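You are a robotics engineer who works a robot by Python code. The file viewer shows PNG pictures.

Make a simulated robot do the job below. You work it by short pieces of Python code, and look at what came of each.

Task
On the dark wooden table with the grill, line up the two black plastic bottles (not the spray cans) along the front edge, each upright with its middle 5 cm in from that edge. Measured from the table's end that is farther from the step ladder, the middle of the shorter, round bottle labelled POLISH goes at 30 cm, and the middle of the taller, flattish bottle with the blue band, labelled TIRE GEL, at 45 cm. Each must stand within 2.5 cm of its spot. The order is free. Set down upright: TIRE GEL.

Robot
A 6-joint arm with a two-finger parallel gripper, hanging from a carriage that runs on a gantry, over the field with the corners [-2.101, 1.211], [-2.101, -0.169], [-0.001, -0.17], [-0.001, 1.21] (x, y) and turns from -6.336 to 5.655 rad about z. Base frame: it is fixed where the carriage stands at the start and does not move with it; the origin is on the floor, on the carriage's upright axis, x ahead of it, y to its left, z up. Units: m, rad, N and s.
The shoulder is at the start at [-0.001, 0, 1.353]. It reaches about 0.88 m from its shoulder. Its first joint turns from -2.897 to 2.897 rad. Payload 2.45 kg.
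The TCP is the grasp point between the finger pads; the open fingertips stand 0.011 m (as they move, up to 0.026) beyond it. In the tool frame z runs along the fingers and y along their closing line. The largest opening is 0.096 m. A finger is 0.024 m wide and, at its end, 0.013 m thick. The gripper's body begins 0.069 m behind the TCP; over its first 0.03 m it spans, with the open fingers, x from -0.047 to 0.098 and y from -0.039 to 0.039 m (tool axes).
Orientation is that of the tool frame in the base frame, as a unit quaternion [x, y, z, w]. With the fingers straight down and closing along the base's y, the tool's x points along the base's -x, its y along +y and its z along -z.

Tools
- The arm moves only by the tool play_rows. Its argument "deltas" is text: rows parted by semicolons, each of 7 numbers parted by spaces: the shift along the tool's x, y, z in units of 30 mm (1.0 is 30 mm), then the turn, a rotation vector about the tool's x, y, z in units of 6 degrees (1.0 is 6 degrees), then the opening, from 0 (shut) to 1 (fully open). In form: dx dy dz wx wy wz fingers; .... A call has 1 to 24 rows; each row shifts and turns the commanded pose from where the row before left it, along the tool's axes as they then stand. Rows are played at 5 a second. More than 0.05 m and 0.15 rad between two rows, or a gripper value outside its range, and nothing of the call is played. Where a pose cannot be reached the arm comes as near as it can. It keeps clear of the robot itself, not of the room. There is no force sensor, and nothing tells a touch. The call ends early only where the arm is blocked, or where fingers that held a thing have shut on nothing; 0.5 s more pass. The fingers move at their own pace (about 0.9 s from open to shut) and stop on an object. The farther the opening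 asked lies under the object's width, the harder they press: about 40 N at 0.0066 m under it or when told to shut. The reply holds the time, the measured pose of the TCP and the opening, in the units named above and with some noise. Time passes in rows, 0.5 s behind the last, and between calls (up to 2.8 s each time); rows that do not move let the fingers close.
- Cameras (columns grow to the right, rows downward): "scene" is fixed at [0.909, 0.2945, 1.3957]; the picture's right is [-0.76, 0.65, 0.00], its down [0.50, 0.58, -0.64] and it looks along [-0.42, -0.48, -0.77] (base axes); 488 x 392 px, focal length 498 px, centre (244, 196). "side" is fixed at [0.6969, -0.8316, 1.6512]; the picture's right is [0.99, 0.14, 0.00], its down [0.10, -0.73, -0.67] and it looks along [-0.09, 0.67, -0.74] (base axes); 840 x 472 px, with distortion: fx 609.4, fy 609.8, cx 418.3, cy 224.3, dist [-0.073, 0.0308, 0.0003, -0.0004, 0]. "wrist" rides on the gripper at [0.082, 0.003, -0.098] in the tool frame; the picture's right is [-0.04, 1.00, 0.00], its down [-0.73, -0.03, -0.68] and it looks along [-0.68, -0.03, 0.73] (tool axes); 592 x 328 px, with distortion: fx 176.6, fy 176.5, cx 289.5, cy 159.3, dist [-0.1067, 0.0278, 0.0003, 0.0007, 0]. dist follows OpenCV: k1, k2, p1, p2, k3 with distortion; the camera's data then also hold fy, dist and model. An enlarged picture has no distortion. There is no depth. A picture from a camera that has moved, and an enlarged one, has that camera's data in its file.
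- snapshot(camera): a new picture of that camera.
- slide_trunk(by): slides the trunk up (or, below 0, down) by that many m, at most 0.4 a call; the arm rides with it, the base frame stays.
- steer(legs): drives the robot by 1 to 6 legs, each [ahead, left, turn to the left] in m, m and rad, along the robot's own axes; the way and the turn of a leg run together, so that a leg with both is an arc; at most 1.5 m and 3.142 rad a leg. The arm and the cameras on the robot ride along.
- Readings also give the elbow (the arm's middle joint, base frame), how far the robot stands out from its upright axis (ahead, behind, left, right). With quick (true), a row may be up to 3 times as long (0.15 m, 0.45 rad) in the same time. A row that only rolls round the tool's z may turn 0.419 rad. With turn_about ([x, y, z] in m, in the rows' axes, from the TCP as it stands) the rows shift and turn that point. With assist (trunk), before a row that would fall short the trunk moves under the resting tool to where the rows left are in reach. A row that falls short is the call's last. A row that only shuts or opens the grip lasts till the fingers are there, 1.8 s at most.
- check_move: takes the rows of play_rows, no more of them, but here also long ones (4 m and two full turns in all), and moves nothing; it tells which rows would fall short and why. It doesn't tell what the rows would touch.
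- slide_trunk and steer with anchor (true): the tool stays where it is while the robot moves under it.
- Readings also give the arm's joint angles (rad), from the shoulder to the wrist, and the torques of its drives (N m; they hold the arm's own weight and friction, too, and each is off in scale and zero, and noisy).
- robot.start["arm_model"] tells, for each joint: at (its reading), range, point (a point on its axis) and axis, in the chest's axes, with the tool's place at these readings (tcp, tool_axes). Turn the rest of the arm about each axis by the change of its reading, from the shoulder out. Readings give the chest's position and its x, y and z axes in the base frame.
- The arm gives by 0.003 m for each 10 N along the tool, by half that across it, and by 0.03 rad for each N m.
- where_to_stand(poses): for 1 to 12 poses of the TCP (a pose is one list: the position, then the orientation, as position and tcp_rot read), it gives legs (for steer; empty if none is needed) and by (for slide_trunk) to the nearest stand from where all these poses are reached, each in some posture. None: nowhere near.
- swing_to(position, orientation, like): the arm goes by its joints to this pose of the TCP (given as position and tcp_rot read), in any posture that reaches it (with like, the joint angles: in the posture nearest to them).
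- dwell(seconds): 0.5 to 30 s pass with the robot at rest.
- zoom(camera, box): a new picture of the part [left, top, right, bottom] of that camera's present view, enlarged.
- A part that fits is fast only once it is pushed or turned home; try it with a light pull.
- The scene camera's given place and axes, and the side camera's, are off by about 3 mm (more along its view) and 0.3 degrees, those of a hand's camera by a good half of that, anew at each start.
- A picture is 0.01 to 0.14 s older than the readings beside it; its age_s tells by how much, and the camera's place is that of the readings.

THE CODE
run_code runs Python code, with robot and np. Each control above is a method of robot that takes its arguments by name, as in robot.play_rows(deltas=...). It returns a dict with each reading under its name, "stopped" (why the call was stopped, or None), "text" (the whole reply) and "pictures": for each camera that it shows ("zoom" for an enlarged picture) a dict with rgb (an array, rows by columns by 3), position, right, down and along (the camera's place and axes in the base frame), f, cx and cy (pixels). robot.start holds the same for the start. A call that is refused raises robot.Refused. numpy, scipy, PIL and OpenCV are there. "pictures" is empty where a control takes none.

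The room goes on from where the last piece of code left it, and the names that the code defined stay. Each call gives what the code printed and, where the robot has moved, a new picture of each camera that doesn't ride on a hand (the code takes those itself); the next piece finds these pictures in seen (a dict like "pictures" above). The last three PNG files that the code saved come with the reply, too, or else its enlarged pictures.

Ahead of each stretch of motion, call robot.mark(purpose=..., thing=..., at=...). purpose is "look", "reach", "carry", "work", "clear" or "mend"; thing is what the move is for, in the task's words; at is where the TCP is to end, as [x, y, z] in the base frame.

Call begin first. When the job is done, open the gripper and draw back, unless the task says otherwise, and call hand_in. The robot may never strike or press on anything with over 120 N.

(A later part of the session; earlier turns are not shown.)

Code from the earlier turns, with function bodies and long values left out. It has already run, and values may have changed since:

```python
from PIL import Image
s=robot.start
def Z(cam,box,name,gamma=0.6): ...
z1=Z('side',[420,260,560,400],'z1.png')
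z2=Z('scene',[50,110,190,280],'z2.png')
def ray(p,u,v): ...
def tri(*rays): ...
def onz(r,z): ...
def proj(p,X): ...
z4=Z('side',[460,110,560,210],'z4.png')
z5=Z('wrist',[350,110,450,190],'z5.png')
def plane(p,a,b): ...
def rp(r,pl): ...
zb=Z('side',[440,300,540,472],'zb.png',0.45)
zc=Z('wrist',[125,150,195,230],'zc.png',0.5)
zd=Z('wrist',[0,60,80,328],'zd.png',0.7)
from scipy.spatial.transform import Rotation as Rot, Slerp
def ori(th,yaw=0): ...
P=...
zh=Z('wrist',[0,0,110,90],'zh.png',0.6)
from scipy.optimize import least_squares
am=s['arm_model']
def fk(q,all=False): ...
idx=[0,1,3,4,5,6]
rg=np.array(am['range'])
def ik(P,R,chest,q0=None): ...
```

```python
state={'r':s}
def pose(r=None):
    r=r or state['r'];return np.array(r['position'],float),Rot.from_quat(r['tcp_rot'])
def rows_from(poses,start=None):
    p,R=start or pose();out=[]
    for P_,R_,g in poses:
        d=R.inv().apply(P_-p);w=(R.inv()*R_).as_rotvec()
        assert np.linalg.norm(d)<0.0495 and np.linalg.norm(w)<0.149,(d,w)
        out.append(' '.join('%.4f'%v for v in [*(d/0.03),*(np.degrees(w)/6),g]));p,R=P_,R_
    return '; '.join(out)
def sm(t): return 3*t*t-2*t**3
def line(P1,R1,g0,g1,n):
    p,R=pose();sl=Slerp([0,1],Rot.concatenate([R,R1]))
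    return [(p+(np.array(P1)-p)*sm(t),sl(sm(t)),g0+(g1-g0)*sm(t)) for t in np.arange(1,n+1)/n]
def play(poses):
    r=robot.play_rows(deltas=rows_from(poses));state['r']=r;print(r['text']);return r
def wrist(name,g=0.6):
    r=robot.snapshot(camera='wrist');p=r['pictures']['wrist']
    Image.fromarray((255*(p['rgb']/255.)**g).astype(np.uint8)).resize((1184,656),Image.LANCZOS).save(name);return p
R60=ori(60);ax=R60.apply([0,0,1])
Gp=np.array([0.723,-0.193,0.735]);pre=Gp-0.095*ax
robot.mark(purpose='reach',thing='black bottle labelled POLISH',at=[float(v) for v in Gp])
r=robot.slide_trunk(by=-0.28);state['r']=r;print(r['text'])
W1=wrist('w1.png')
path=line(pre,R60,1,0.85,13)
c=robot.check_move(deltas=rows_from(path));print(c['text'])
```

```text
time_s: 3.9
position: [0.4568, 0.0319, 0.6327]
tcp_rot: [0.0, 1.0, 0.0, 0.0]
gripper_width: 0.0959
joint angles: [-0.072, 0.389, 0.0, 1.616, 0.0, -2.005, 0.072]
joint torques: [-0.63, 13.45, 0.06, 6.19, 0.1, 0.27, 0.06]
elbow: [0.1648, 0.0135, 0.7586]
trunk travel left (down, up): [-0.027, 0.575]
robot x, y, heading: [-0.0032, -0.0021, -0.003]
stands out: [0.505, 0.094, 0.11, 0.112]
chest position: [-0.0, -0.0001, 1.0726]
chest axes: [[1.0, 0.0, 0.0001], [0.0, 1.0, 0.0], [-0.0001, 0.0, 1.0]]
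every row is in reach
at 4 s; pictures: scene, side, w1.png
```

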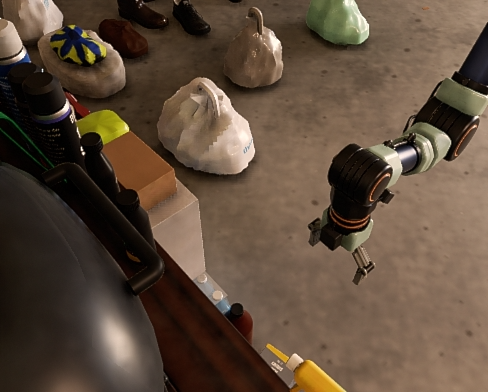

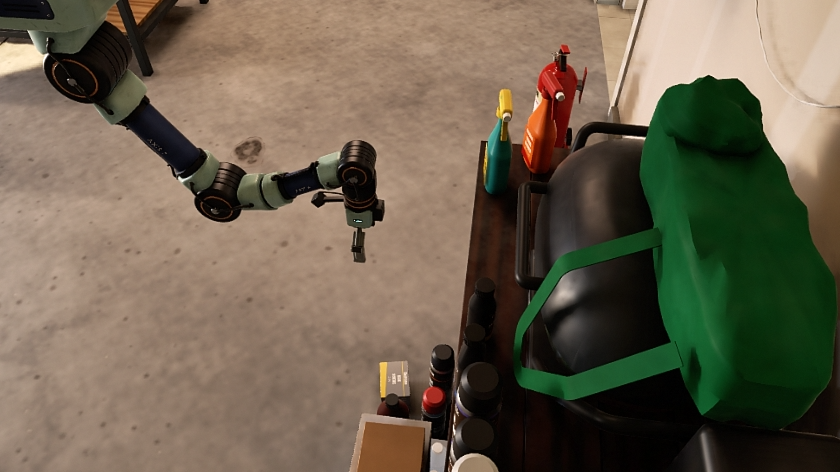

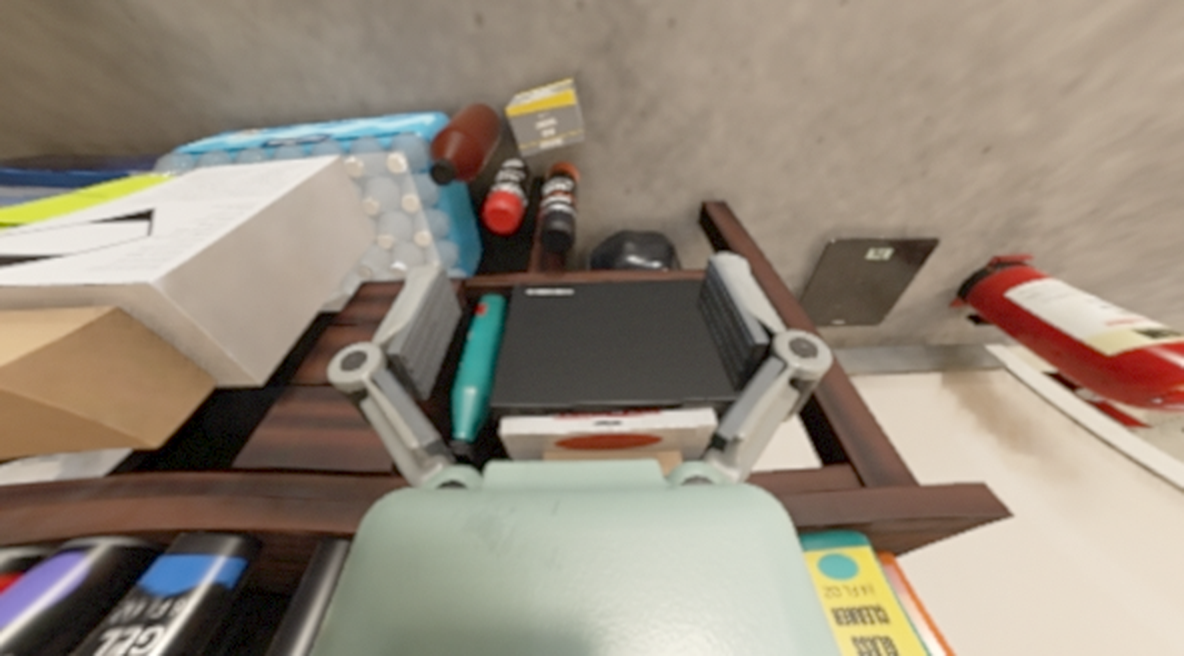

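```python
zo=Z('wrist',[460,225,530,285],'zo.png',0.7)
play(path)
W2=wrist('w2.png')
```

```text
zo.png (328, 592, 3) {'position': array([0.375 , 0.0361, 0.7308]), 'right': array([0.0406, 0.9992, 0.0005]), 'down': array([ 0.7337, -0.0301,  0.6788]), 'along': array([ 0.6782, -0.0273, -0.7344]), 'f': 860.0, 'cx': -804.2, 'cy': -351.4, 'age_s': 0.033}
time_s: 6.9
position: [0.6392, -0.1915, 0.7819]
tcp_rot: [-0.001, 0.866, 0.0, 0.5]
gripper_width: 0.0815
joint angles: [0.405, 0.508, 0.0, 1.555, 0.396, -1.087, -0.405]
joint torques: [-1.5, 16.59, -0.27, 7.41, 0.45, 1.41, 0.15]
elbow: [0.1863, -0.0789, 0.7846]
joints allow a turn about the tool's z of: [3.316, -2.618]
trunk travel left (down, up): [-0.027, 0.575]
robot x, y, heading: [-0.0032, -0.0021, -0.003]
stands out: [0.662, 0.094, 0.11, 0.255]
chest position: [-0.0002, -0.0001, 1.0726]
chest axes: [[1.0, 0.0, -0.0001], [0.0, 1.0, 0.0], [0.0001, 0.0, 1.0]]
at 7 s; pictures: scene, side, zo.png, w2.png
```

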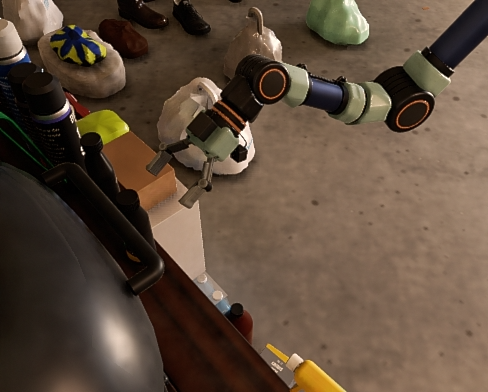

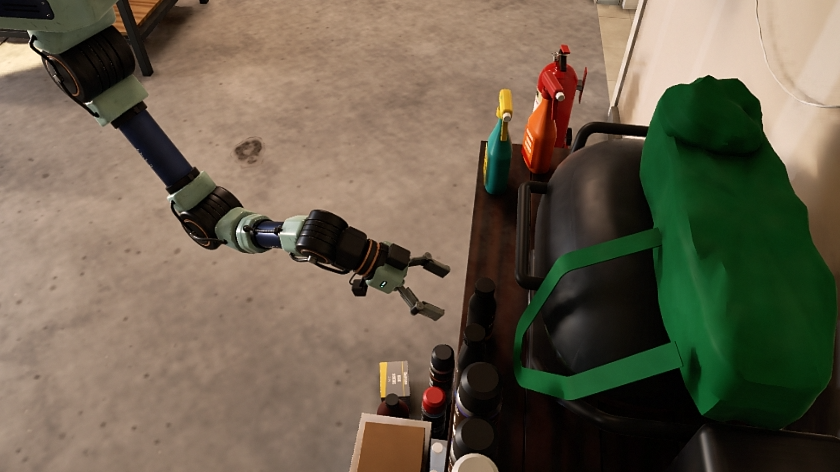

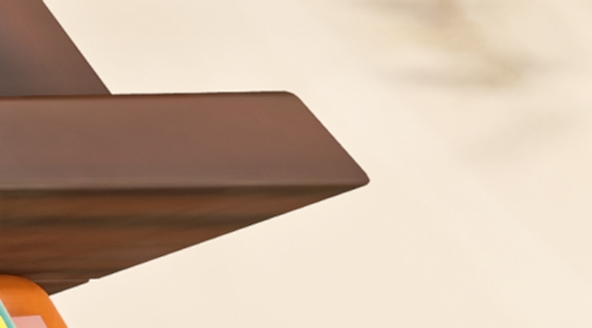

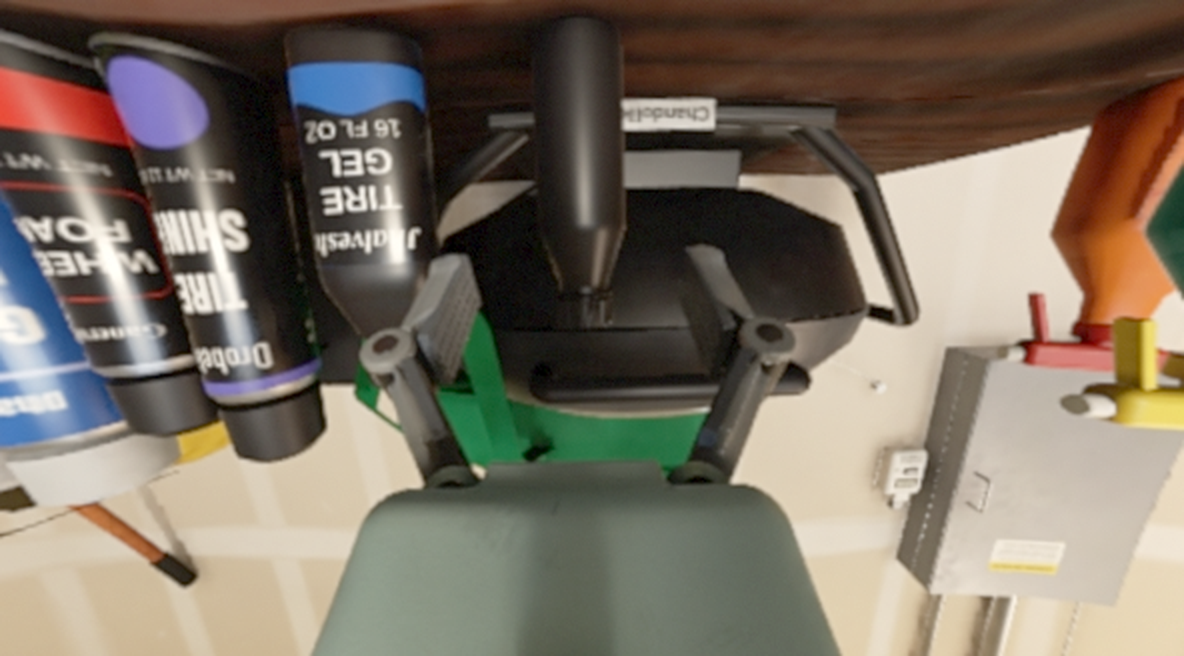

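```python
print('corner',tri(ray(z5,364,168),ray(zo,371,183)))
print('corner',tri(ray(z4,281,147),ray(z5,364,168),ray(zo,371,183)))
print('corner low',tri(ray(z5,345,145),ray(zo,293,91)))
zp=Z('wrist',[240,0,340,175],'zp.png',0.5)
zq=Z('wrist',[120,0,240,190],'zq.png',0.5)
zr=Z('side',[400,240,520,360],'zr.png',0.5)
```

```text
corner (array([0.6929, 0.3879, 0.6475]), [0.0005, 0.0005])
corner (array([0.6874, 0.3822, 0.6502]), [0.0018, 0.0028, 0.0013])
corner low (array([0.6934, 0.3895, 0.6204]), [0.0005, 0.0005])
zp.png (328, 592, 3) {'position': array([ 0.5142, -0.1883,  0.7613]), 'right': array([0.0176, 0.9993, 0.0336]), 'down': array([-0.2203, -0.029 ,  0.975 ]), 'along': array([ 0.9753, -0.0246,  0.2197]), 'f': 305.4, 'cx': 295.3, 'cy': 300.6, 'age_s': 0.046}
zq.png (328, 592, 3) {'position': array([ 0.5142, -0.1883,  0.7613]), 'right': array([0.0176, 0.9993, 0.0336]), 'down': array([-0.2203, -0.029 ,  0.975 ]), 'along': array([ 0.9753, -0.0246,  0.2197]), 'f': 274.2, 'cx': 481.7, 'cy': 276.0, 'age_s': 0.046}
zr.png (475, 840, 3) {'position': array([ 0.6969, -0.8316,  1.6512]), 'right': array([0.9901, 0.1404, 0.    ]), 'down': array([ 0.1037, -0.7315, -0.6739]), 'along': array([-0.0946,  0.6673, -0.7388]), 'f': 2396.7, 'cx': 254.8, 'cy': -62.0, 'age_s': 0.113}
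at 7 s; pictures: zp.png, zq.png, zr.png
```

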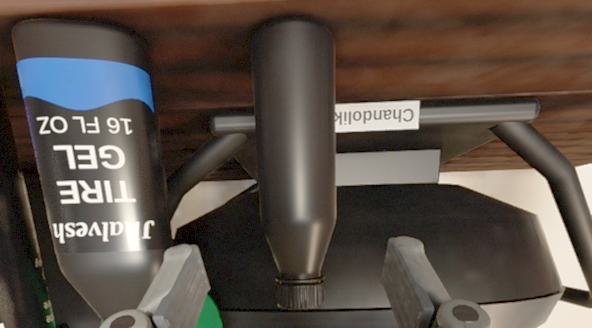

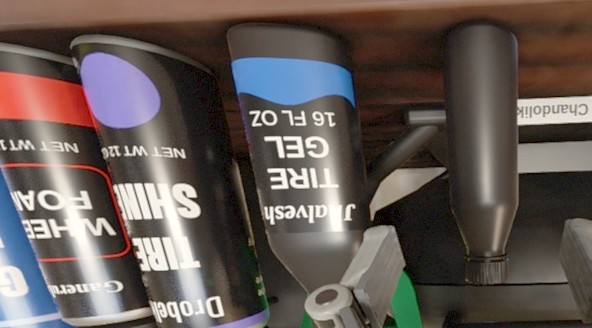

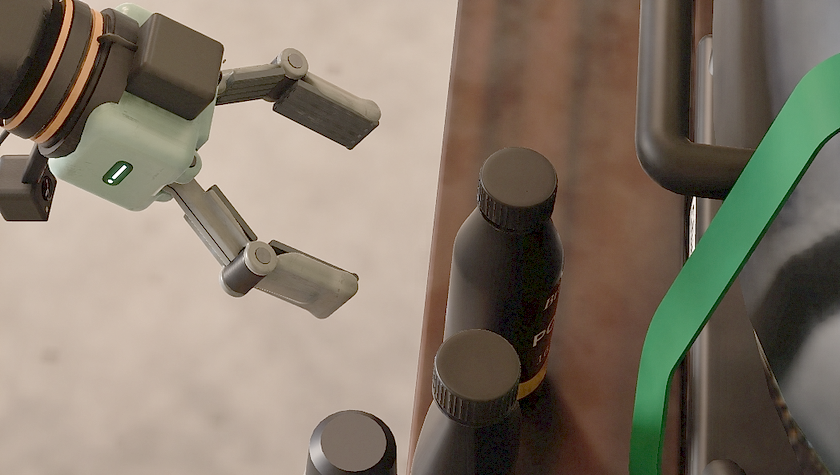

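```python
def onx(r,x):
    o,d=r;return o+d*(x-o[0])/d[0]
print('polish cap',tri(ray(z1,402,84),ray(z2,261,201),ray(zp,301,306)))
for uv in [(251,42),(335,42),(260,220),(337,220),(277,280),(325,280)]: print('P',onx(ray(zp,*uv),0.724))
print('P base front',onz(ray(zp,293,15),0.649))
for uv in [(227,35),(352,45),(271,255),(370,225)]: print('G',onx(ray(zq,*uv),0.713))
for uv in [(229,28),(245,23),(290,25),(325,30),(345,39)]: print('G base',onz(ray(zq,*uv),0.649))
print('blue corner -y',tri(ray(zq,231,62),ray(zc,322,56)))
print('blue corner +y',tri(ray(zq,351,72),ray(zc,415,70)))
print('can edge',onx(ray(zq,219,75),0.729+.024),onx(ray(zq,268,310),0.729+.024))
p,R=pose()
for uv in [(293,59),(262,254)]:
    o,d=ray(zr,*uv);o=R.inv().apply(o-p);d=R.inv().apply(d);print('knuckle in tool',o+d*(-0.012-o[0])/d[0])
for uv in [(385/2,347/2),(769/2,337/2)]:
    o,d=ray(W2,*uv);o=R.inv().apply(o-p);d=R.inv().apply(d);print('knuckle wrist',o+d*(0.012-o[0])/d[0])
```

```text
polish cap (array([ 0.7233, -0.1915,  0.8098]), [0.0029, 0.0014, 0.0031])
P [ 0.724  -0.2145  0.6508]
P [ 0.724  -0.1649  0.6529]
P [ 0.724  -0.2152  0.7529]
P [ 0.724  -0.1641  0.7546]
P [ 0.724  -0.2058  0.7935]
P [ 0.724  -0.1725  0.7946]
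P base front [ 0.7058 -0.1891  0.649 ]
G [ 0.713  -0.3483  0.646 ]
G [ 0.713  -0.2699  0.6548]
G [ 0.713  -0.3488  0.7855]
G [ 0.713  -0.2723  0.7662]
G base [ 0.7019 -0.3373  0.649 ]
G base [ 0.6985 -0.3246  0.649 ]
G base [ 0.702  -0.3007  0.649 ]
G base [ 0.7079 -0.2832  0.649 ]
G base [ 0.7173 -0.2757  0.649 ]
blue corner -y (array([ 0.6943, -0.3344,  0.6703]), [0.0003, 0.0003])
blue corner +y (array([ 0.7091, -0.2715,  0.6719]), [0.0008, 0.0008])
can edge [ 0.753  -0.3932  0.6489] [ 0.753  -0.3946  0.8417]
knuckle in tool [-0.012   0.0496 -0.0328]
knuckle in tool [-0.012  -0.0584 -0.0321]
knuckle wrist [ 0.012  -0.0535 -0.0332]
knuckle wrist [ 0.012   0.052  -0.0334]
at 7 s; pictures: none, as the robot has not moved
```

```python
Gp=np.array([0.724,-0.191,0.730])
robot.mark(purpose='reach',thing='black bottle labelled POLISH',at=[float(v) for v in Gp])
path=line(Gp,R60,0.85,0.80,6)+[(Gp,R60,0.44)]
play(path)
W3=wrist('w3.png')
zs=Z('side',[420,240,540,360],'zs.png',0.5)
```

```text
time_s: 9.6
position: [0.7245, -0.1918, 0.7295]
tcp_rot: [-0.001, 0.866, -0.001, 0.5]
gripper_width: 0.0486
joint angles: [0.344, 0.724, 0.0, 0.995, 0.443, -0.749, -0.517]
joint torques: [-0.43, 19.89, 0.1, 8.03, 0.54, 1.24, 0.16]
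elbow: [0.2469, -0.0889, 0.8311]
joints allow a turn about the tool's z of: [3.491, -2.443]
trunk travel left (down, up): [-0.027, 0.575]
robot x, y, heading: [-0.0032, -0.0021, -0.003]
stands out: [0.754, 0.094, 0.11, 0.245]
chest position: [-0.0001, -0.0001, 1.0726]
chest axes: [[1.0, 0.0, 0.0], [0.0, 1.0, 0.0], [0.0, 0.0, 1.0]]
zs.png (475, 840, 3) {'position': array([ 0.6969, -0.8316,  1.6512]), 'right': array([0.9901, 0.1404, 0.    ]), 'down': array([ 0.1037, -0.7315, -0.6739]), 'along': array([-0.0946,  0.6673, -0.7388]), 'f': 2395.0, 'cx': 175.8, 'cy': -61.9, 'age_s': 0.071}
at 10 s; pictures: scene, side, w3.png, zs.png
```

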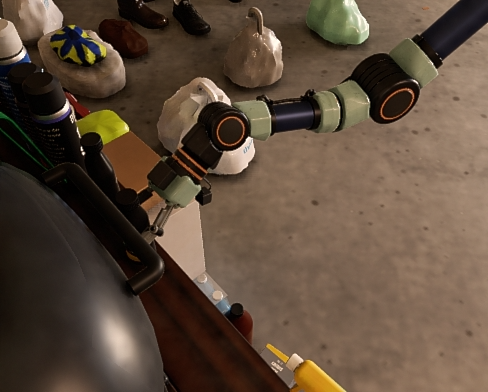

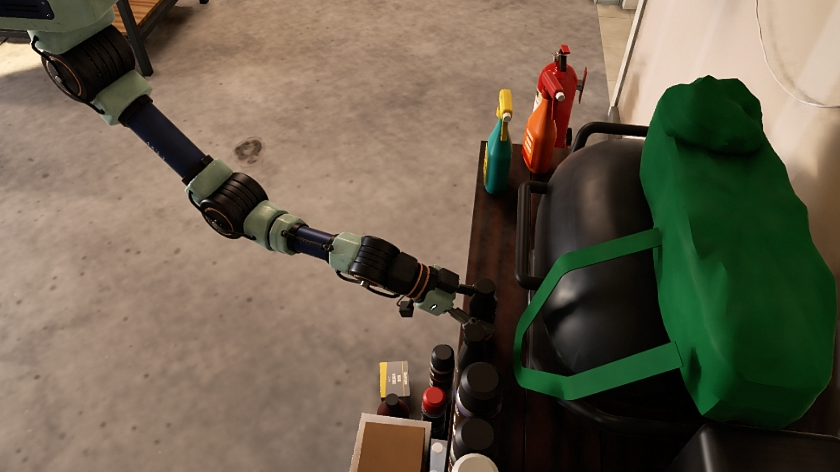

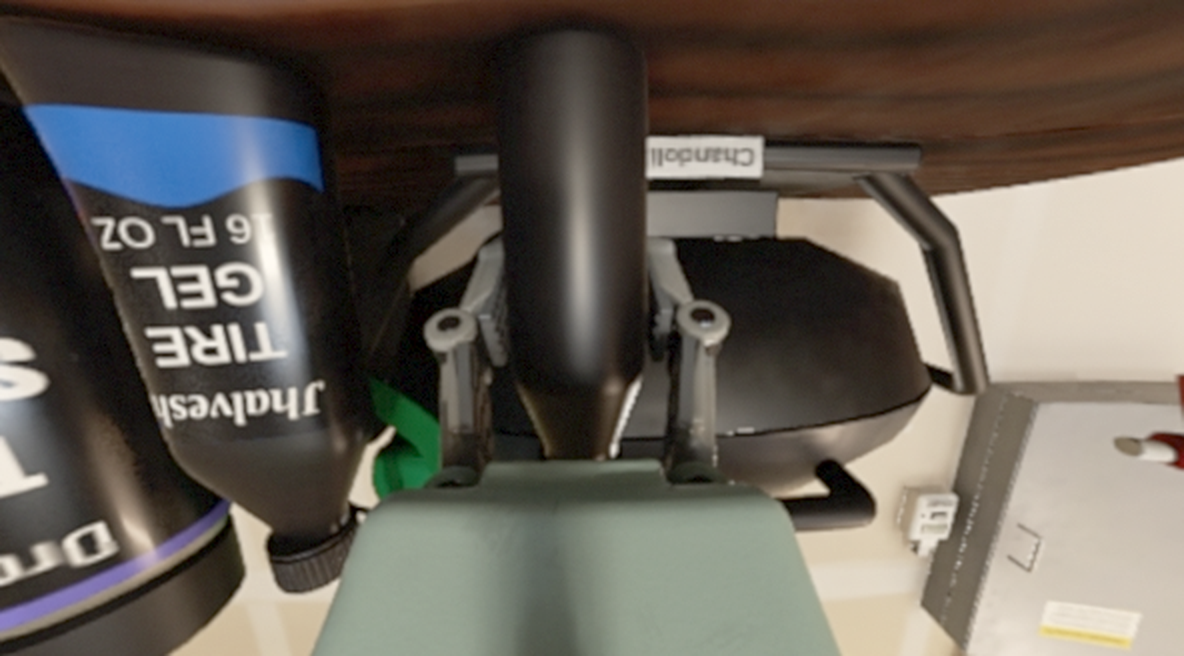

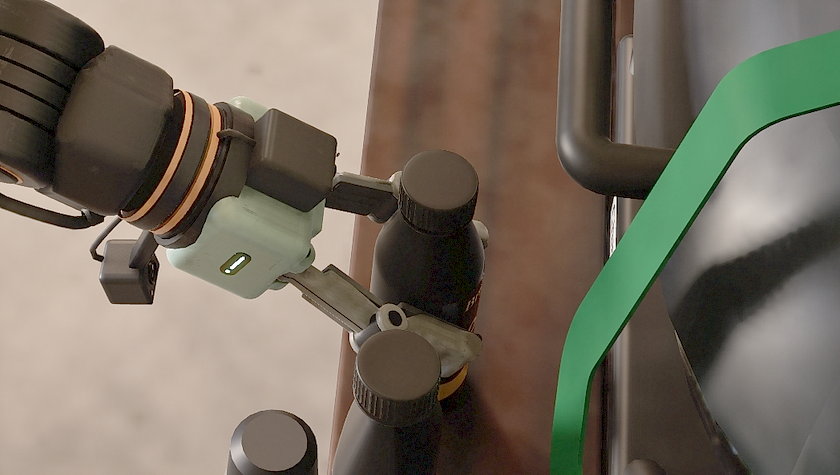

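```python
def cl(t): return float(np.clip(t,0,1))
def carry(P1,R1,h,g,n):
    p,R=pose();sl=Slerp([0,1],Rot.concatenate([R,R1]));out=[]
    for t in np.arange(1,n+1)/n:
        u=sm(cl((t-0.08)/0.74))
        P_=p+(np.array(P1)-p)*u
        P_[2]+=h*sm(cl(t/0.25))*(1-sm(cl((t-0.66)/0.34)))
        out.append((P_,sl(u),g))
    return out
p,R=pose()
Tp=np.array([0.7395,0.084,p[2]-0.0003])
robot.mark(purpose='carry',thing='black bottle labelled POLISH',at=[float(v) for v in Tp])
path=carry(Tp,R,0.025,0.44,18)
print(robot.check_move(deltas=rows_from(path))['text'])
play(path)
W4=wrist('w4.png')
zt=Z('side',[440,150,560,270],'zt.png',0.5)
zu=Z('scene',[130,230,300,392],'zu.png',0.5)
```

```text
every row is in reach
time_s: 13.6
position: [0.7411, 0.084, 0.731]
tcp_rot: [-0.001, 0.865, -0.001, 0.501]
gripper_width: 0.0486
joint angles: [-0.15, 0.681, 0.0, 1.079, -0.195, -0.726, 0.22]
joint torques: [-0.6, 21.23, 0.01, 9.11, -0.04, 1.73, 0.08]
elbow: [0.2475, 0.0389, 0.82]
joints allow a turn about the tool's z of: [2.793, -3.142]
trunk travel left (down, up): [-0.027, 0.575]
robot x, y, heading: [-0.0032, -0.0021, -0.003]
stands out: [0.769, 0.094, 0.129, 0.112]
chest position: [-0.0003, -0.0001, 1.0726]
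chest axes: [[1.0, 0.0, -0.0001], [0.0, 1.0, 0.0], [0.0001, 0.0, 1.0]]
zt.png (475, 840, 3) {'position': array([ 0.6969, -0.8316,  1.6512]), 'right': array([0.9901, 0.1404, 0.    ]), 'down': array([ 0.1037, -0.7315, -0.6739]), 'along': array([-0.0946,  0.6673, -0.7388]), 'f': 2398.5, 'cx': 96.8, 'cy': 293.7, 'age_s': 0.083}
zu.png (392, 488, 3) {'position': array([0.909 , 0.2945, 1.3957]), 'right': array([-0.7558,  0.6548,  0.    ]), 'down': array([ 0.5025,  0.5799, -0.6413]), 'along': array([-0.4199, -0.4846, -0.7673]), 'f': 1205.7, 'cx': 314.2, 'cy': -82.3, 'age_s': 0.066}
at 14 s; pictures: scene, side, w4.png, zt.png, zu.png
```

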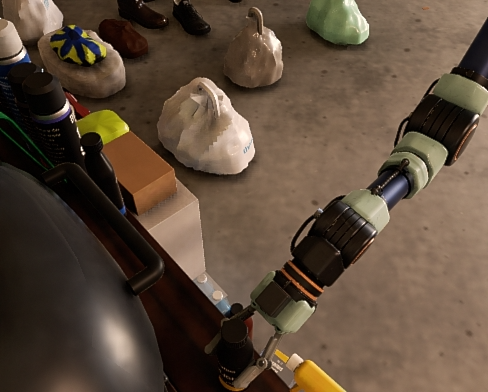

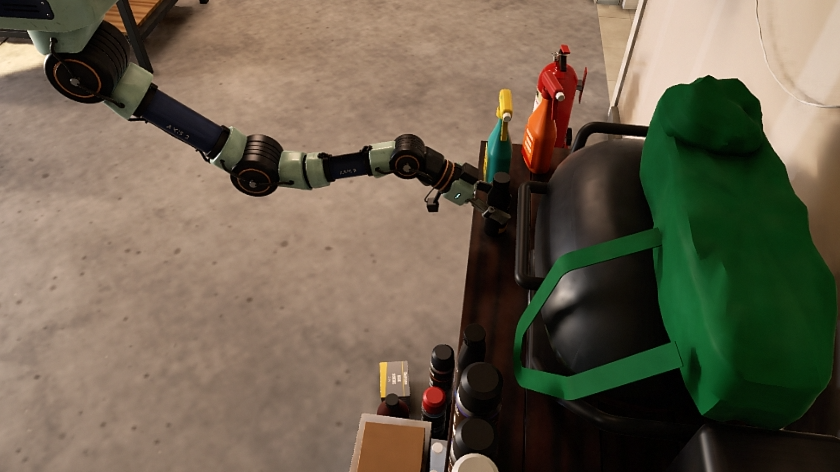

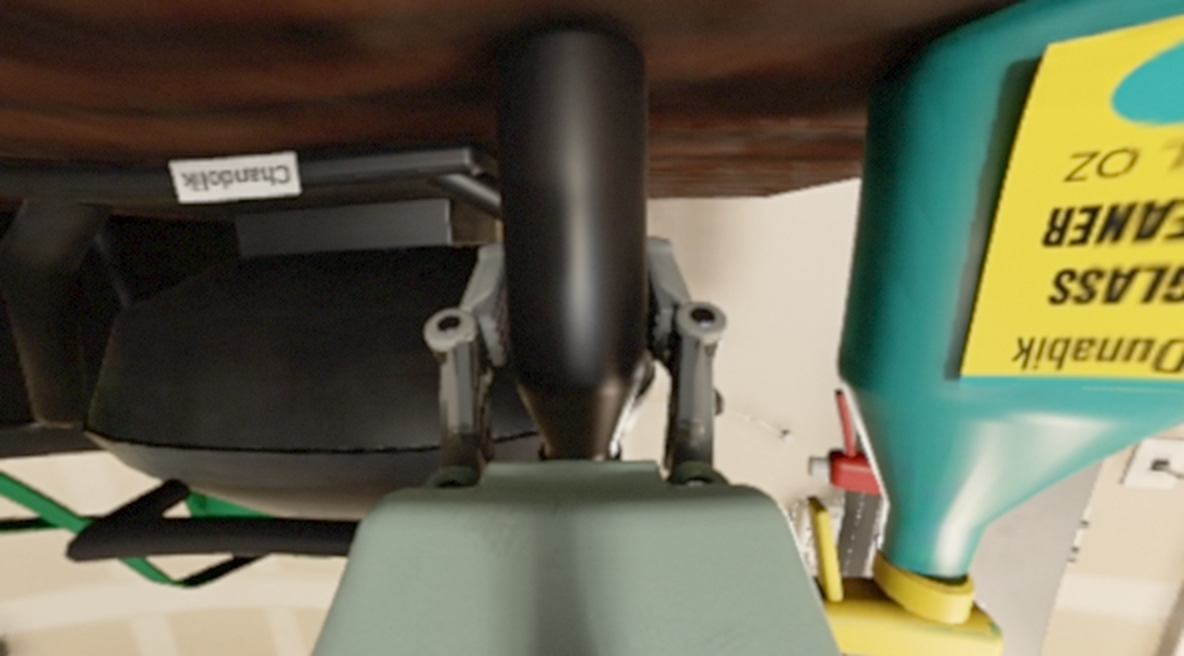

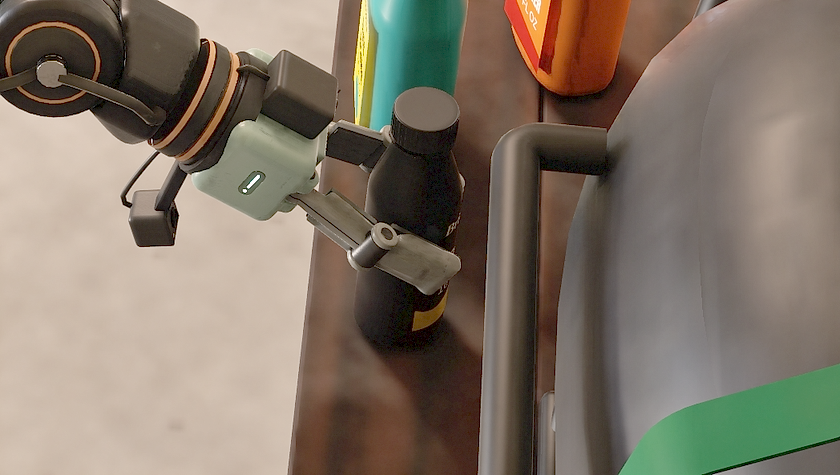

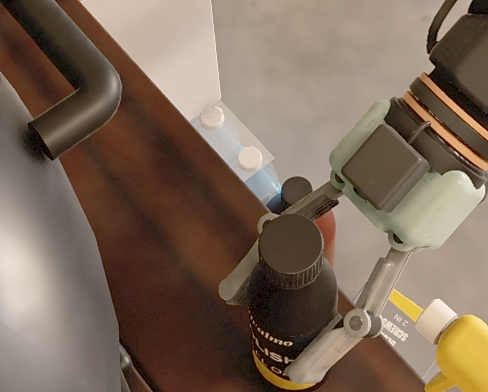

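```python
print(tri(ray(zt,426,109),ray(zu,291,243)))
print(fk([0.344, 0.724, 0.0, 0.995, 0.443, -0.749, -0.517])[0],fk([-0.15, 0.681, 0.0, 1.079, -0.195, -0.726, 0.22])[0])
# GEL outline from tangent rays, seen from three wrist poses
def tang(p,u,v):
    o,d=ray(p,u,v);n=np.array([-d[1],d[0]]);n/=np.linalg.norm(n);return n,n@o[:2],o,d
T=[(tang(zq,248,150),-1),(tang(zq,361,150),1),(tang(W3,343/2,280/2),1),(tang(W3,130/2,330/2),-1),(tang(zc,280,105),-1),(tang(W1,225/2,610/2),1),(tang(W1,120/2,605/2),-1),(tang(z1,311,340),1),(tang(z1,403,325),-1)]
def f(x,pw):
    c=x[:2];a,b,ps=x[2:];ua=np.array([np.sin(ps),np.cos(ps)]);ub=np.array([np.cos(ps),-np.sin(ps)])
    return [n@c+sg*((a*abs(n@ua))**pw+(b*abs(n@ub))**pw)**(1/pw)-k for (n,k,o,d),sg in T]
for pw in (2,1.5):
    o=least_squares(f,[0.713,-0.31,0.035,0.02,0.2],args=(pw,));print(o.x,np.degrees(o.x[4]),o.fun)
print('cap',tri(ray(z1,367,243),ray(z2,176,67),ray(zc,215,297)))
print('blue +y',tri(ray(zq,351,72),ray(zc,415,70),ray(W3,316/2,129/2),ray(W1,248/2,561/2)))
print('blue -y',tri(ray(zq,231,62),ray(zc,322,56),ray(W3,25/2,106/2)))
zv=Z('side',[440,300,510,380],'zv.png',0.45)
zw=Z('scene',[60,120,150,230],'zw.png',0.45)
```

```text
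(array([0.7389, 0.0812, 0.8067]), [0.0011, 0.0011])
[ 0.7265 -0.1916 -0.3431] [ 0.7424  0.0834 -0.3414]
[ 0.7123 -0.3095  0.0339  0.0213  0.2348] 13.451885592654685 [-0.001  -0.001   0.0016  0.0003  0.0015 -0.0006 -0.0005  0.0004  0.0002]
[ 0.7117 -0.309   0.0331  0.0217 -0.0149] -0.8541619783097301 [-0.0009 -0.001   0.0016  0.0002  0.0014 -0.0006 -0.0005  0.0003  0.0002]
cap (array([ 0.7129, -0.31  ,  0.84  ]), [0.0016, 0.0013, 0.0019])
blue +y (array([ 0.7115, -0.2727,  0.6704]), [0.0007, 0.0013, 0.0004, 0.001])
blue -y (array([ 0.6944, -0.3349,  0.6698]), [0.0005, 0.0004, 0.0007])
zv.png (475, 840, 3) {'position': array([ 0.6969, -0.8316,  1.6512]), 'right': array([0.9901, 0.1404, 0.    ]), 'down': array([ 0.1037, -0.7315, -0.6739]), 'along': array([-0.0946,  0.6673, -0.7388]), 'f': 3577.1, 'cx': 85.2, 'cy': -444.5, 'age_s': 0.083}
zw.png (392, 488, 3) {'position': array([0.909 , 0.2945, 1.3957]), 'right': array([-0.7558,  0.6548,  0.    ]), 'down': array([ 0.5025,  0.5799, -0.6413]), 'along': array([-0.4199, -0.4846, -0.7673]), 'f': 1775.7, 'cx': 739.3, 'cy': 270.8, 'age_s': 0.066}
at 14 s; pictures: zv.png, zw.png
```

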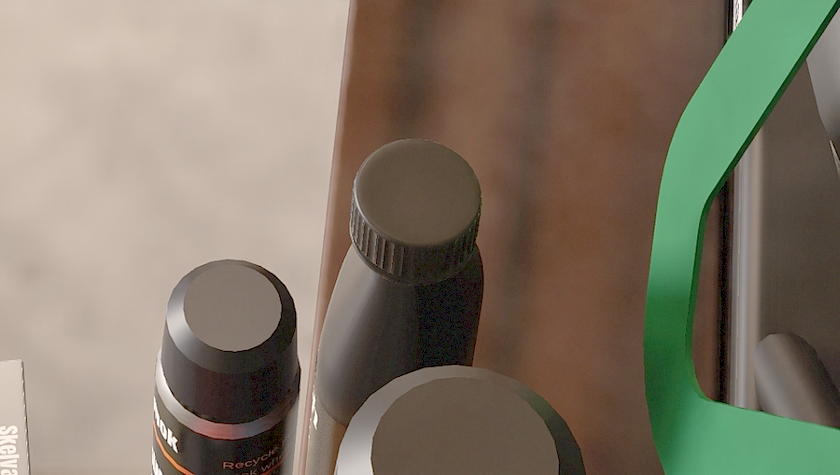

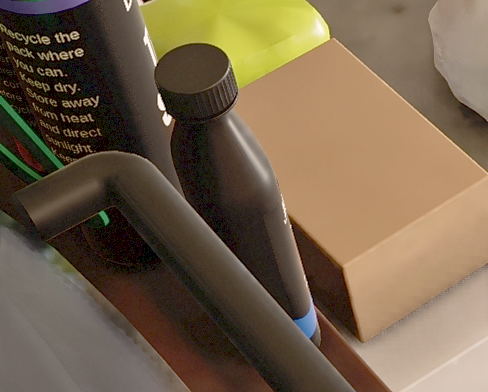

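```python
p,R=pose()
p1=p-[0,0,0.002]
robot.mark(purpose='carry',thing='black bottle labelled POLISH',at=[float(v) for v in p1])
play([(p1,R,0.44)])
p,R=pose()
back=p-0.092*ax
robot.mark(purpose='clear',thing='black bottle labelled POLISH',at=[float(v) for v in back])
play([(p,R,0.82)]+line(back,R,0.82,0.82,5))
Rg=ori(60,-14);axg=Rg.apply([0,0,1])
Gg=np.array([0.7125,-0.3095,0.742]);preg=Gg-0.085*axg
robot.mark(purpose='reach',thing='black bottle labelled TIRE GEL',at=[float(v) for v in Gg])
path=line(preg,Rg,0.82,0.96,13)
print(robot.check_move(deltas=rows_from(path))['text'])
play(path)
W5=wrist('w5.png')
zx=Z('wrist',[220,0,360,200],'zx.png',0.5)
zy=Z('side',[400,280,520,400],'zy.png',0.5)
```

```text
time_s: 14.3
position: [0.7415, 0.0829, 0.7311]
tcp_rot: [-0.001, 0.865, -0.001, 0.502]
gripper_width: 0.0486
joint angles: [-0.15, 0.681, 0.0, 1.073, -0.197, -0.719, 0.222]
joint torques: [-0.87, 18.52, 0.07, 7.31, -0.13, 1.06, 0.09]
elbow: [0.2475, 0.0389, 0.82]
joints allow a turn about the tool's z of: [2.793, -3.142]
trunk travel left (down, up): [-0.027, 0.575]
robot x, y, heading: [-0.0032, -0.0021, -0.003]
stands out: [0.77, 0.094, 0.129, 0.112]
chest position: [0.0002, -0.0001, 1.0726]
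chest axes: [[1.0, 0.0, 0.0002], [0.0, 1.0, 0.0], [-0.0002, 0.0, 1.0]]
time_s: 16.4
position: [0.661, 0.0839, 0.7761]
tcp_rot: [0.0, 0.867, 0.002, 0.499]
gripper_width: 0.079
joint angles: [-0.173, 0.471, 0.0, 1.595, -0.169, -1.035, 0.175]
joint torques: [-1.09, 16.39, 0.16, 7.54, -0.09, 1.29, 0.11]
elbow: [0.1915, 0.0365, 0.7748]
joints allow a turn about the tool's z of: [2.793, -3.142]
trunk travel left (down, up): [-0.027, 0.575]
robot x, y, heading: [-0.0032, -0.0021, -0.003]
stands out: [0.684, 0.094, 0.144, 0.112]
chest position: [-0.0, -0.0002, 1.0726]
chest axes: [[1.0, 0.0, 0.0001], [0.0, 1.0, -0.0001], [-0.0001, 0.0001, 1.0]]
every row is in reach
time_s: 19.3
position: [0.6396, -0.2933, 0.7844]
tcp_rot: [0.107, 0.858, -0.061, 0.498]
gripper_width: 0.0918
joint angles: [0.494, 0.586, 0.0, 1.424, 0.258, -0.99, -0.267]
joint torques: [-1.08, 18.56, 0.37, 7.78, 0.28, 1.41, 0.15]
elbow: [0.1972, -0.1088, 0.7978]
joints allow a turn about the tool's z of: [3.142, -2.618]
trunk travel left (down, up): [-0.027, 0.575]
robot x, y, heading: [-0.0032, -0.0021, -0.003]
stands out: [0.672, 0.096, 0.11, 0.353]
chest position: [-0.0001, -0.0002, 1.0726]
chest axes: [[1.0, 0.0, 0.0], [0.0, 1.0, -0.0001], [0.0, 0.0001, 1.0]]
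zx.png (328, 592, 3) {'position': array([ 0.5193, -0.2587,  0.7644]), 'right': array([0.2632, 0.964 , 0.0372]), 'down': array([-0.2256,  0.0239,  0.9739]), 'along': array([ 0.938 , -0.2648,  0.2238]), 'f': 267.8, 'cx': 295.3, 'cy': 264.9, 'age_s': 0.033}
zy.png (475, 840, 3) {'position': array([ 0.6969, -0.8316,  1.6512]), 'right': array([0.9901, 0.1404, 0.    ]), 'down': array([ 0.1037, -0.7315, -0.6739]), 'along': array([-0.0946,  0.6673, -0.7388]), 'f': 2384.7, 'cx': 255.3, 'cy': -218.1, 'age_s': 0.067}
at 19 s; pictures: scene, side, w5.png, zx.png, zy.png
```

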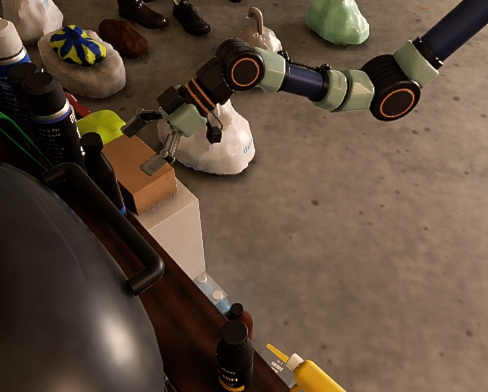

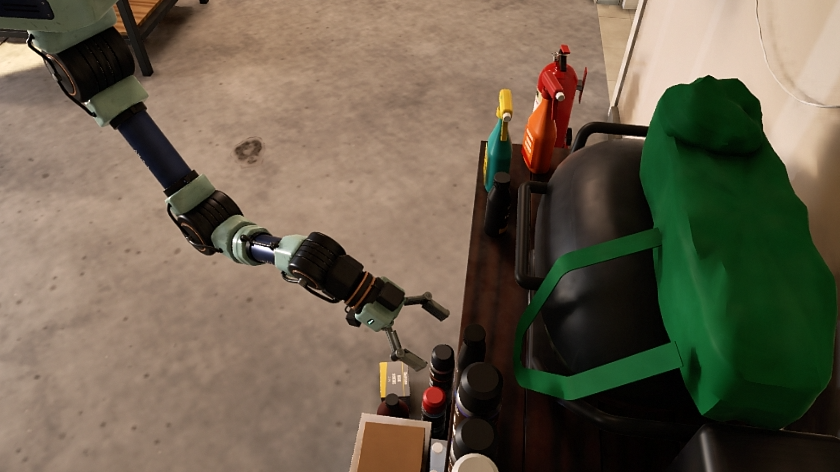

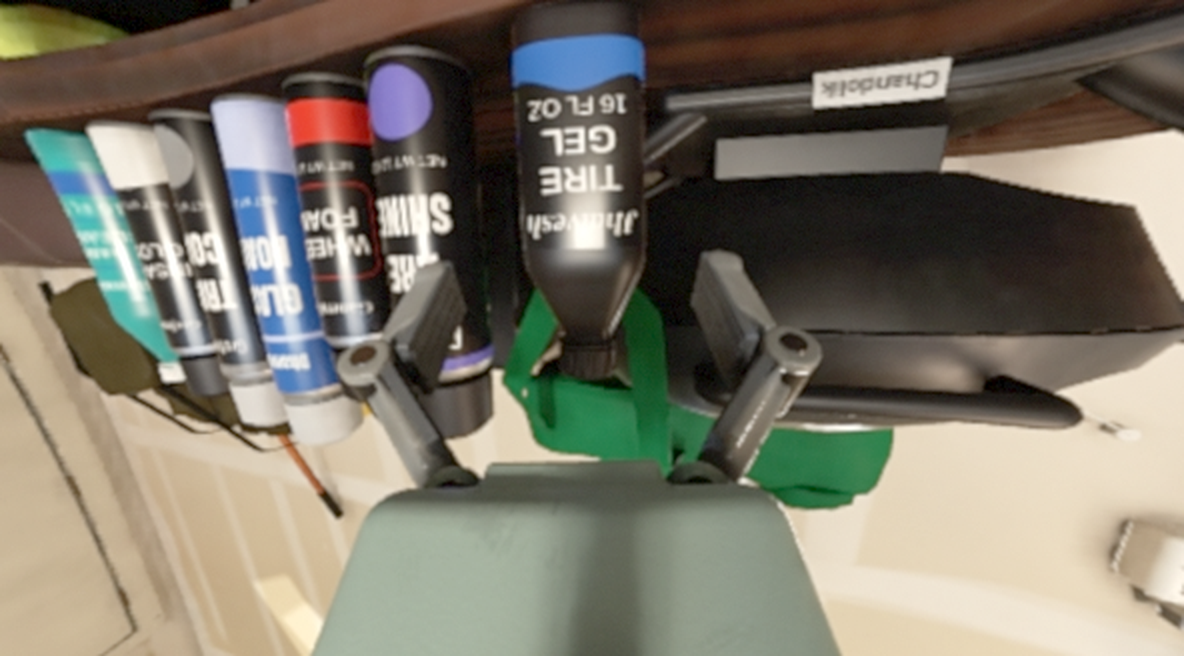

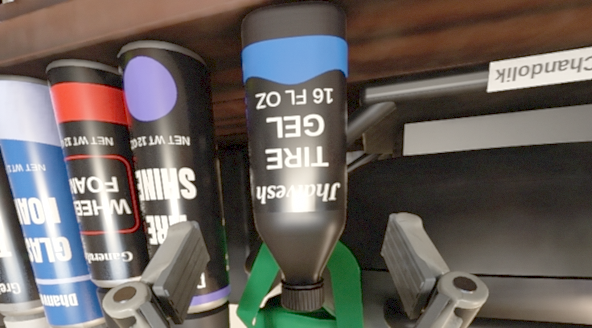

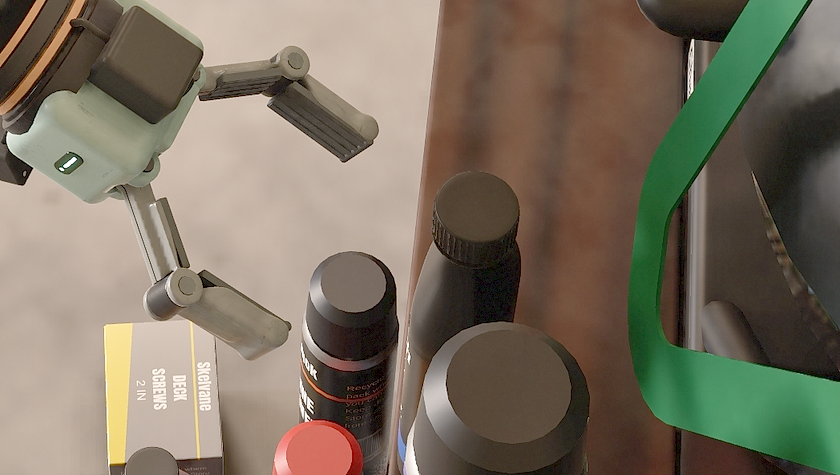

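```python
fw=np.array([np.cos(np.radians(-14)),np.sin(np.radians(-14)),0]);lf=np.cross([0,0,1],fw)
vals=[]
for uv in [(247,130),(347,130),(255,215),(347,215),(218,190)]:
    X=rp(ray(zx,*uv),(fw,fw@Gg));vals.append((X-Gg)@lf);print(uv,round(vals[-1],4),round(X[2],4))
off=np.mean(vals[:4]);print('offset',off)
if abs(off)<0.004:
    Gg=Gg+lf*off*0.6
    robot.mark(purpose='reach',thing='black bottle labelled TIRE GEL',at=[float(v) for v in Gg])
    path=line(Gg,Rg,0.96,0.93,6)+[(Gg,Rg,0.58)]
    c=robot.check_move(deltas=rows_from(path))['text'];print(c)
    if 'every row' in c:
        rgel=play(path)
        W6=wrist('w6.png')
        zz=Z('side',[410,280,530,400],'zz.png',0.5)
```

```text
(247, 130) -0.0333 0.714
(347, 130) 0.0352 0.7169
(255, 215) -0.0319 0.7716
(347, 215) 0.0356 0.7741
(218, 190) -0.0575 0.7529
offset 0.001416788968302208
every row is in reach
time_s: 21.6
position: [0.7119, -0.3081, 0.7427]
tcp_rot: [0.106, 0.86, -0.064, 0.496]
gripper_width: 0.0652
joint angles: [0.457, 0.815, 0.0, 0.862, 0.293, -0.661, -0.342]
joint torques: [-1.02, 20.75, 0.24, 8.26, 0.31, 1.2, 0.05]
elbow: [0.2529, -0.1235, 0.8557]
joints allow a turn about the tool's z of: [3.316, -2.618]
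trunk travel left (down, up): [-0.027, 0.575]
robot x, y, heading: [-0.0032, -0.0021, -0.003]
stands out: [0.749, 0.097, 0.11, 0.357]
chest position: [-0.0002, -0.0001, 1.0726]
chest axes: [[1.0, 0.0, 0.0], [0.0, 1.0, 0.0], [0.0, 0.0, 1.0]]
zz.png (475, 840, 3) {'position': array([ 0.6969, -0.8316,  1.6512]), 'right': array([0.9901, 0.1404, 0.    ]), 'down': array([ 0.1037, -0.7315, -0.6739]), 'along': array([-0.0946,  0.6673, -0.7388]), 'f': 2384.7, 'cx': 215.8, 'cy': -218.1, 'age_s': 0.107}
at 22 s; pictures: scene, side, w6.png, zz.png
```

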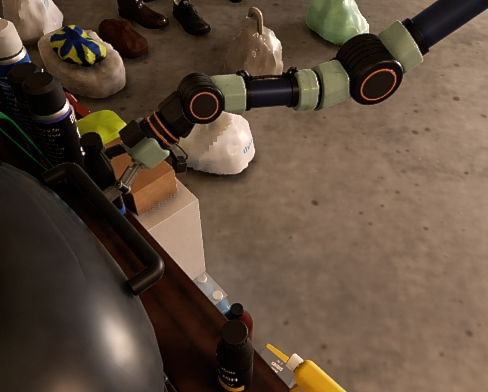

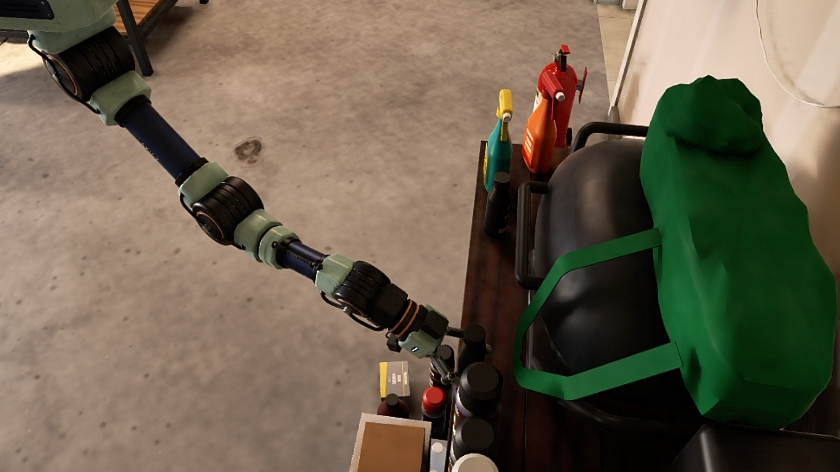

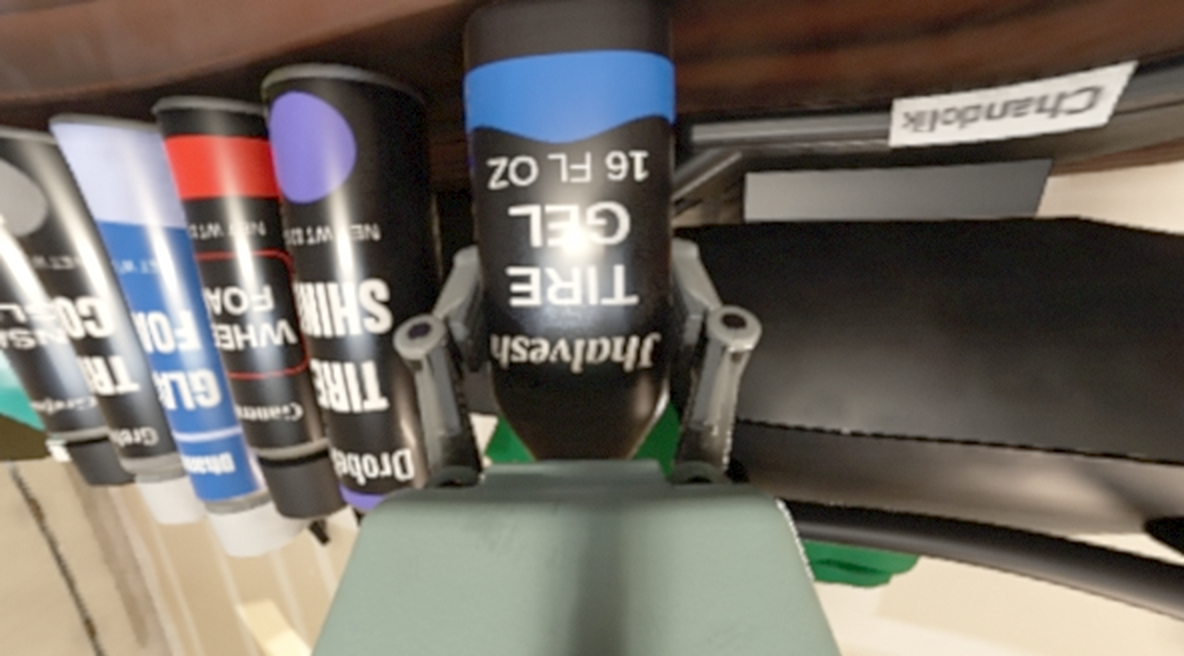

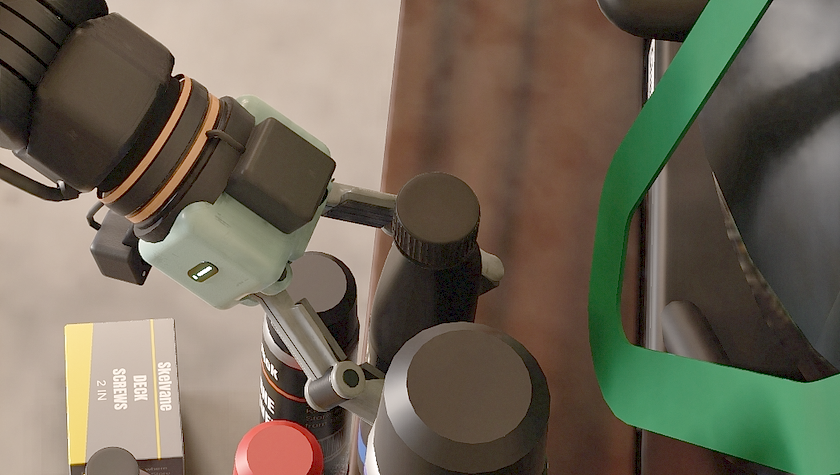

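```python
p,R=pose()
Tg=np.array([0.738,-0.066,p[2]-0.0012])
robot.mark(purpose='carry',thing='black bottle labelled TIRE GEL',at=[float(v) for v in Tg])
path=carry(Tg,Rot.from_euler('z',14,degrees=True)*R,0.02,0.58,18)
c=robot.check_move(deltas=rows_from(path))['text'];print(c)
if 'every row' in c:
    r=play(path)
    print(fk(rgel['joint angles'])[0],fk(r['joint angles'])[0])
    W7=wrist('w7.png')
    y1=Z('side',[440,170,570,300],'y1.png',0.5)
    y2=Z('scene',[110,200,300,392],'y2.png',0.5)
```

```text
every row is in reach
time_s: 25.4
position: [0.7387, -0.0643, 0.7432]
tcp_rot: [-0.001, 0.866, -0.001, 0.5]
gripper_width: 0.0652
joint angles: [0.117, 0.668, 0.0, 1.14, 0.145, -0.771, -0.166]
joint torques: [-1.19, 21.35, 0.28, 9.9, 0.37, 1.91, 0.13]
elbow: [0.2447, -0.0271, 0.8204]
joints allow a turn about the tool's z of: [3.142, -2.793]
trunk travel left (down, up): [-0.027, 0.575]
robot x, y, heading: [-0.0032, -0.0021, -0.003]
stands out: [0.765, 0.094, 0.11, 0.118]
chest position: [-0.0003, -0.0002, 1.0726]
chest axes: [[1.0, 0.0, -0.0001], [0.0, 1.0, -0.0001], [0.0001, 0.0001, 1.0]]
[ 0.7142 -0.3074 -0.3313] [ 0.7399 -0.0645 -0.3306]
y1.png (475, 840, 3) {'position': array([ 0.6969, -0.8316,  1.6512]), 'right': array([0.9901, 0.1404, 0.    ]), 'down': array([ 0.1037, -0.7315, -0.6739]), 'along': array([-0.0946,  0.6673, -0.7388]), 'f': 2213.3, 'cx': 103.4, 'cy': 198.2, 'age_s': 0.052}
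y2.png (392, 488, 3) {'position': array([0.909 , 0.2945, 1.3957]), 'right': array([-0.7558,  0.6548,  0.    ]), 'down': array([ 0.5025,  0.5799, -0.6413]), 'along': array([-0.4199, -0.4846, -0.7673]), 'f': 1017.3, 'cx': 323.6, 'cy': -8.2, 'age_s': 0.101}
at 25 s; pictures: scene, side, w7.png, y1.png, y2.png
```

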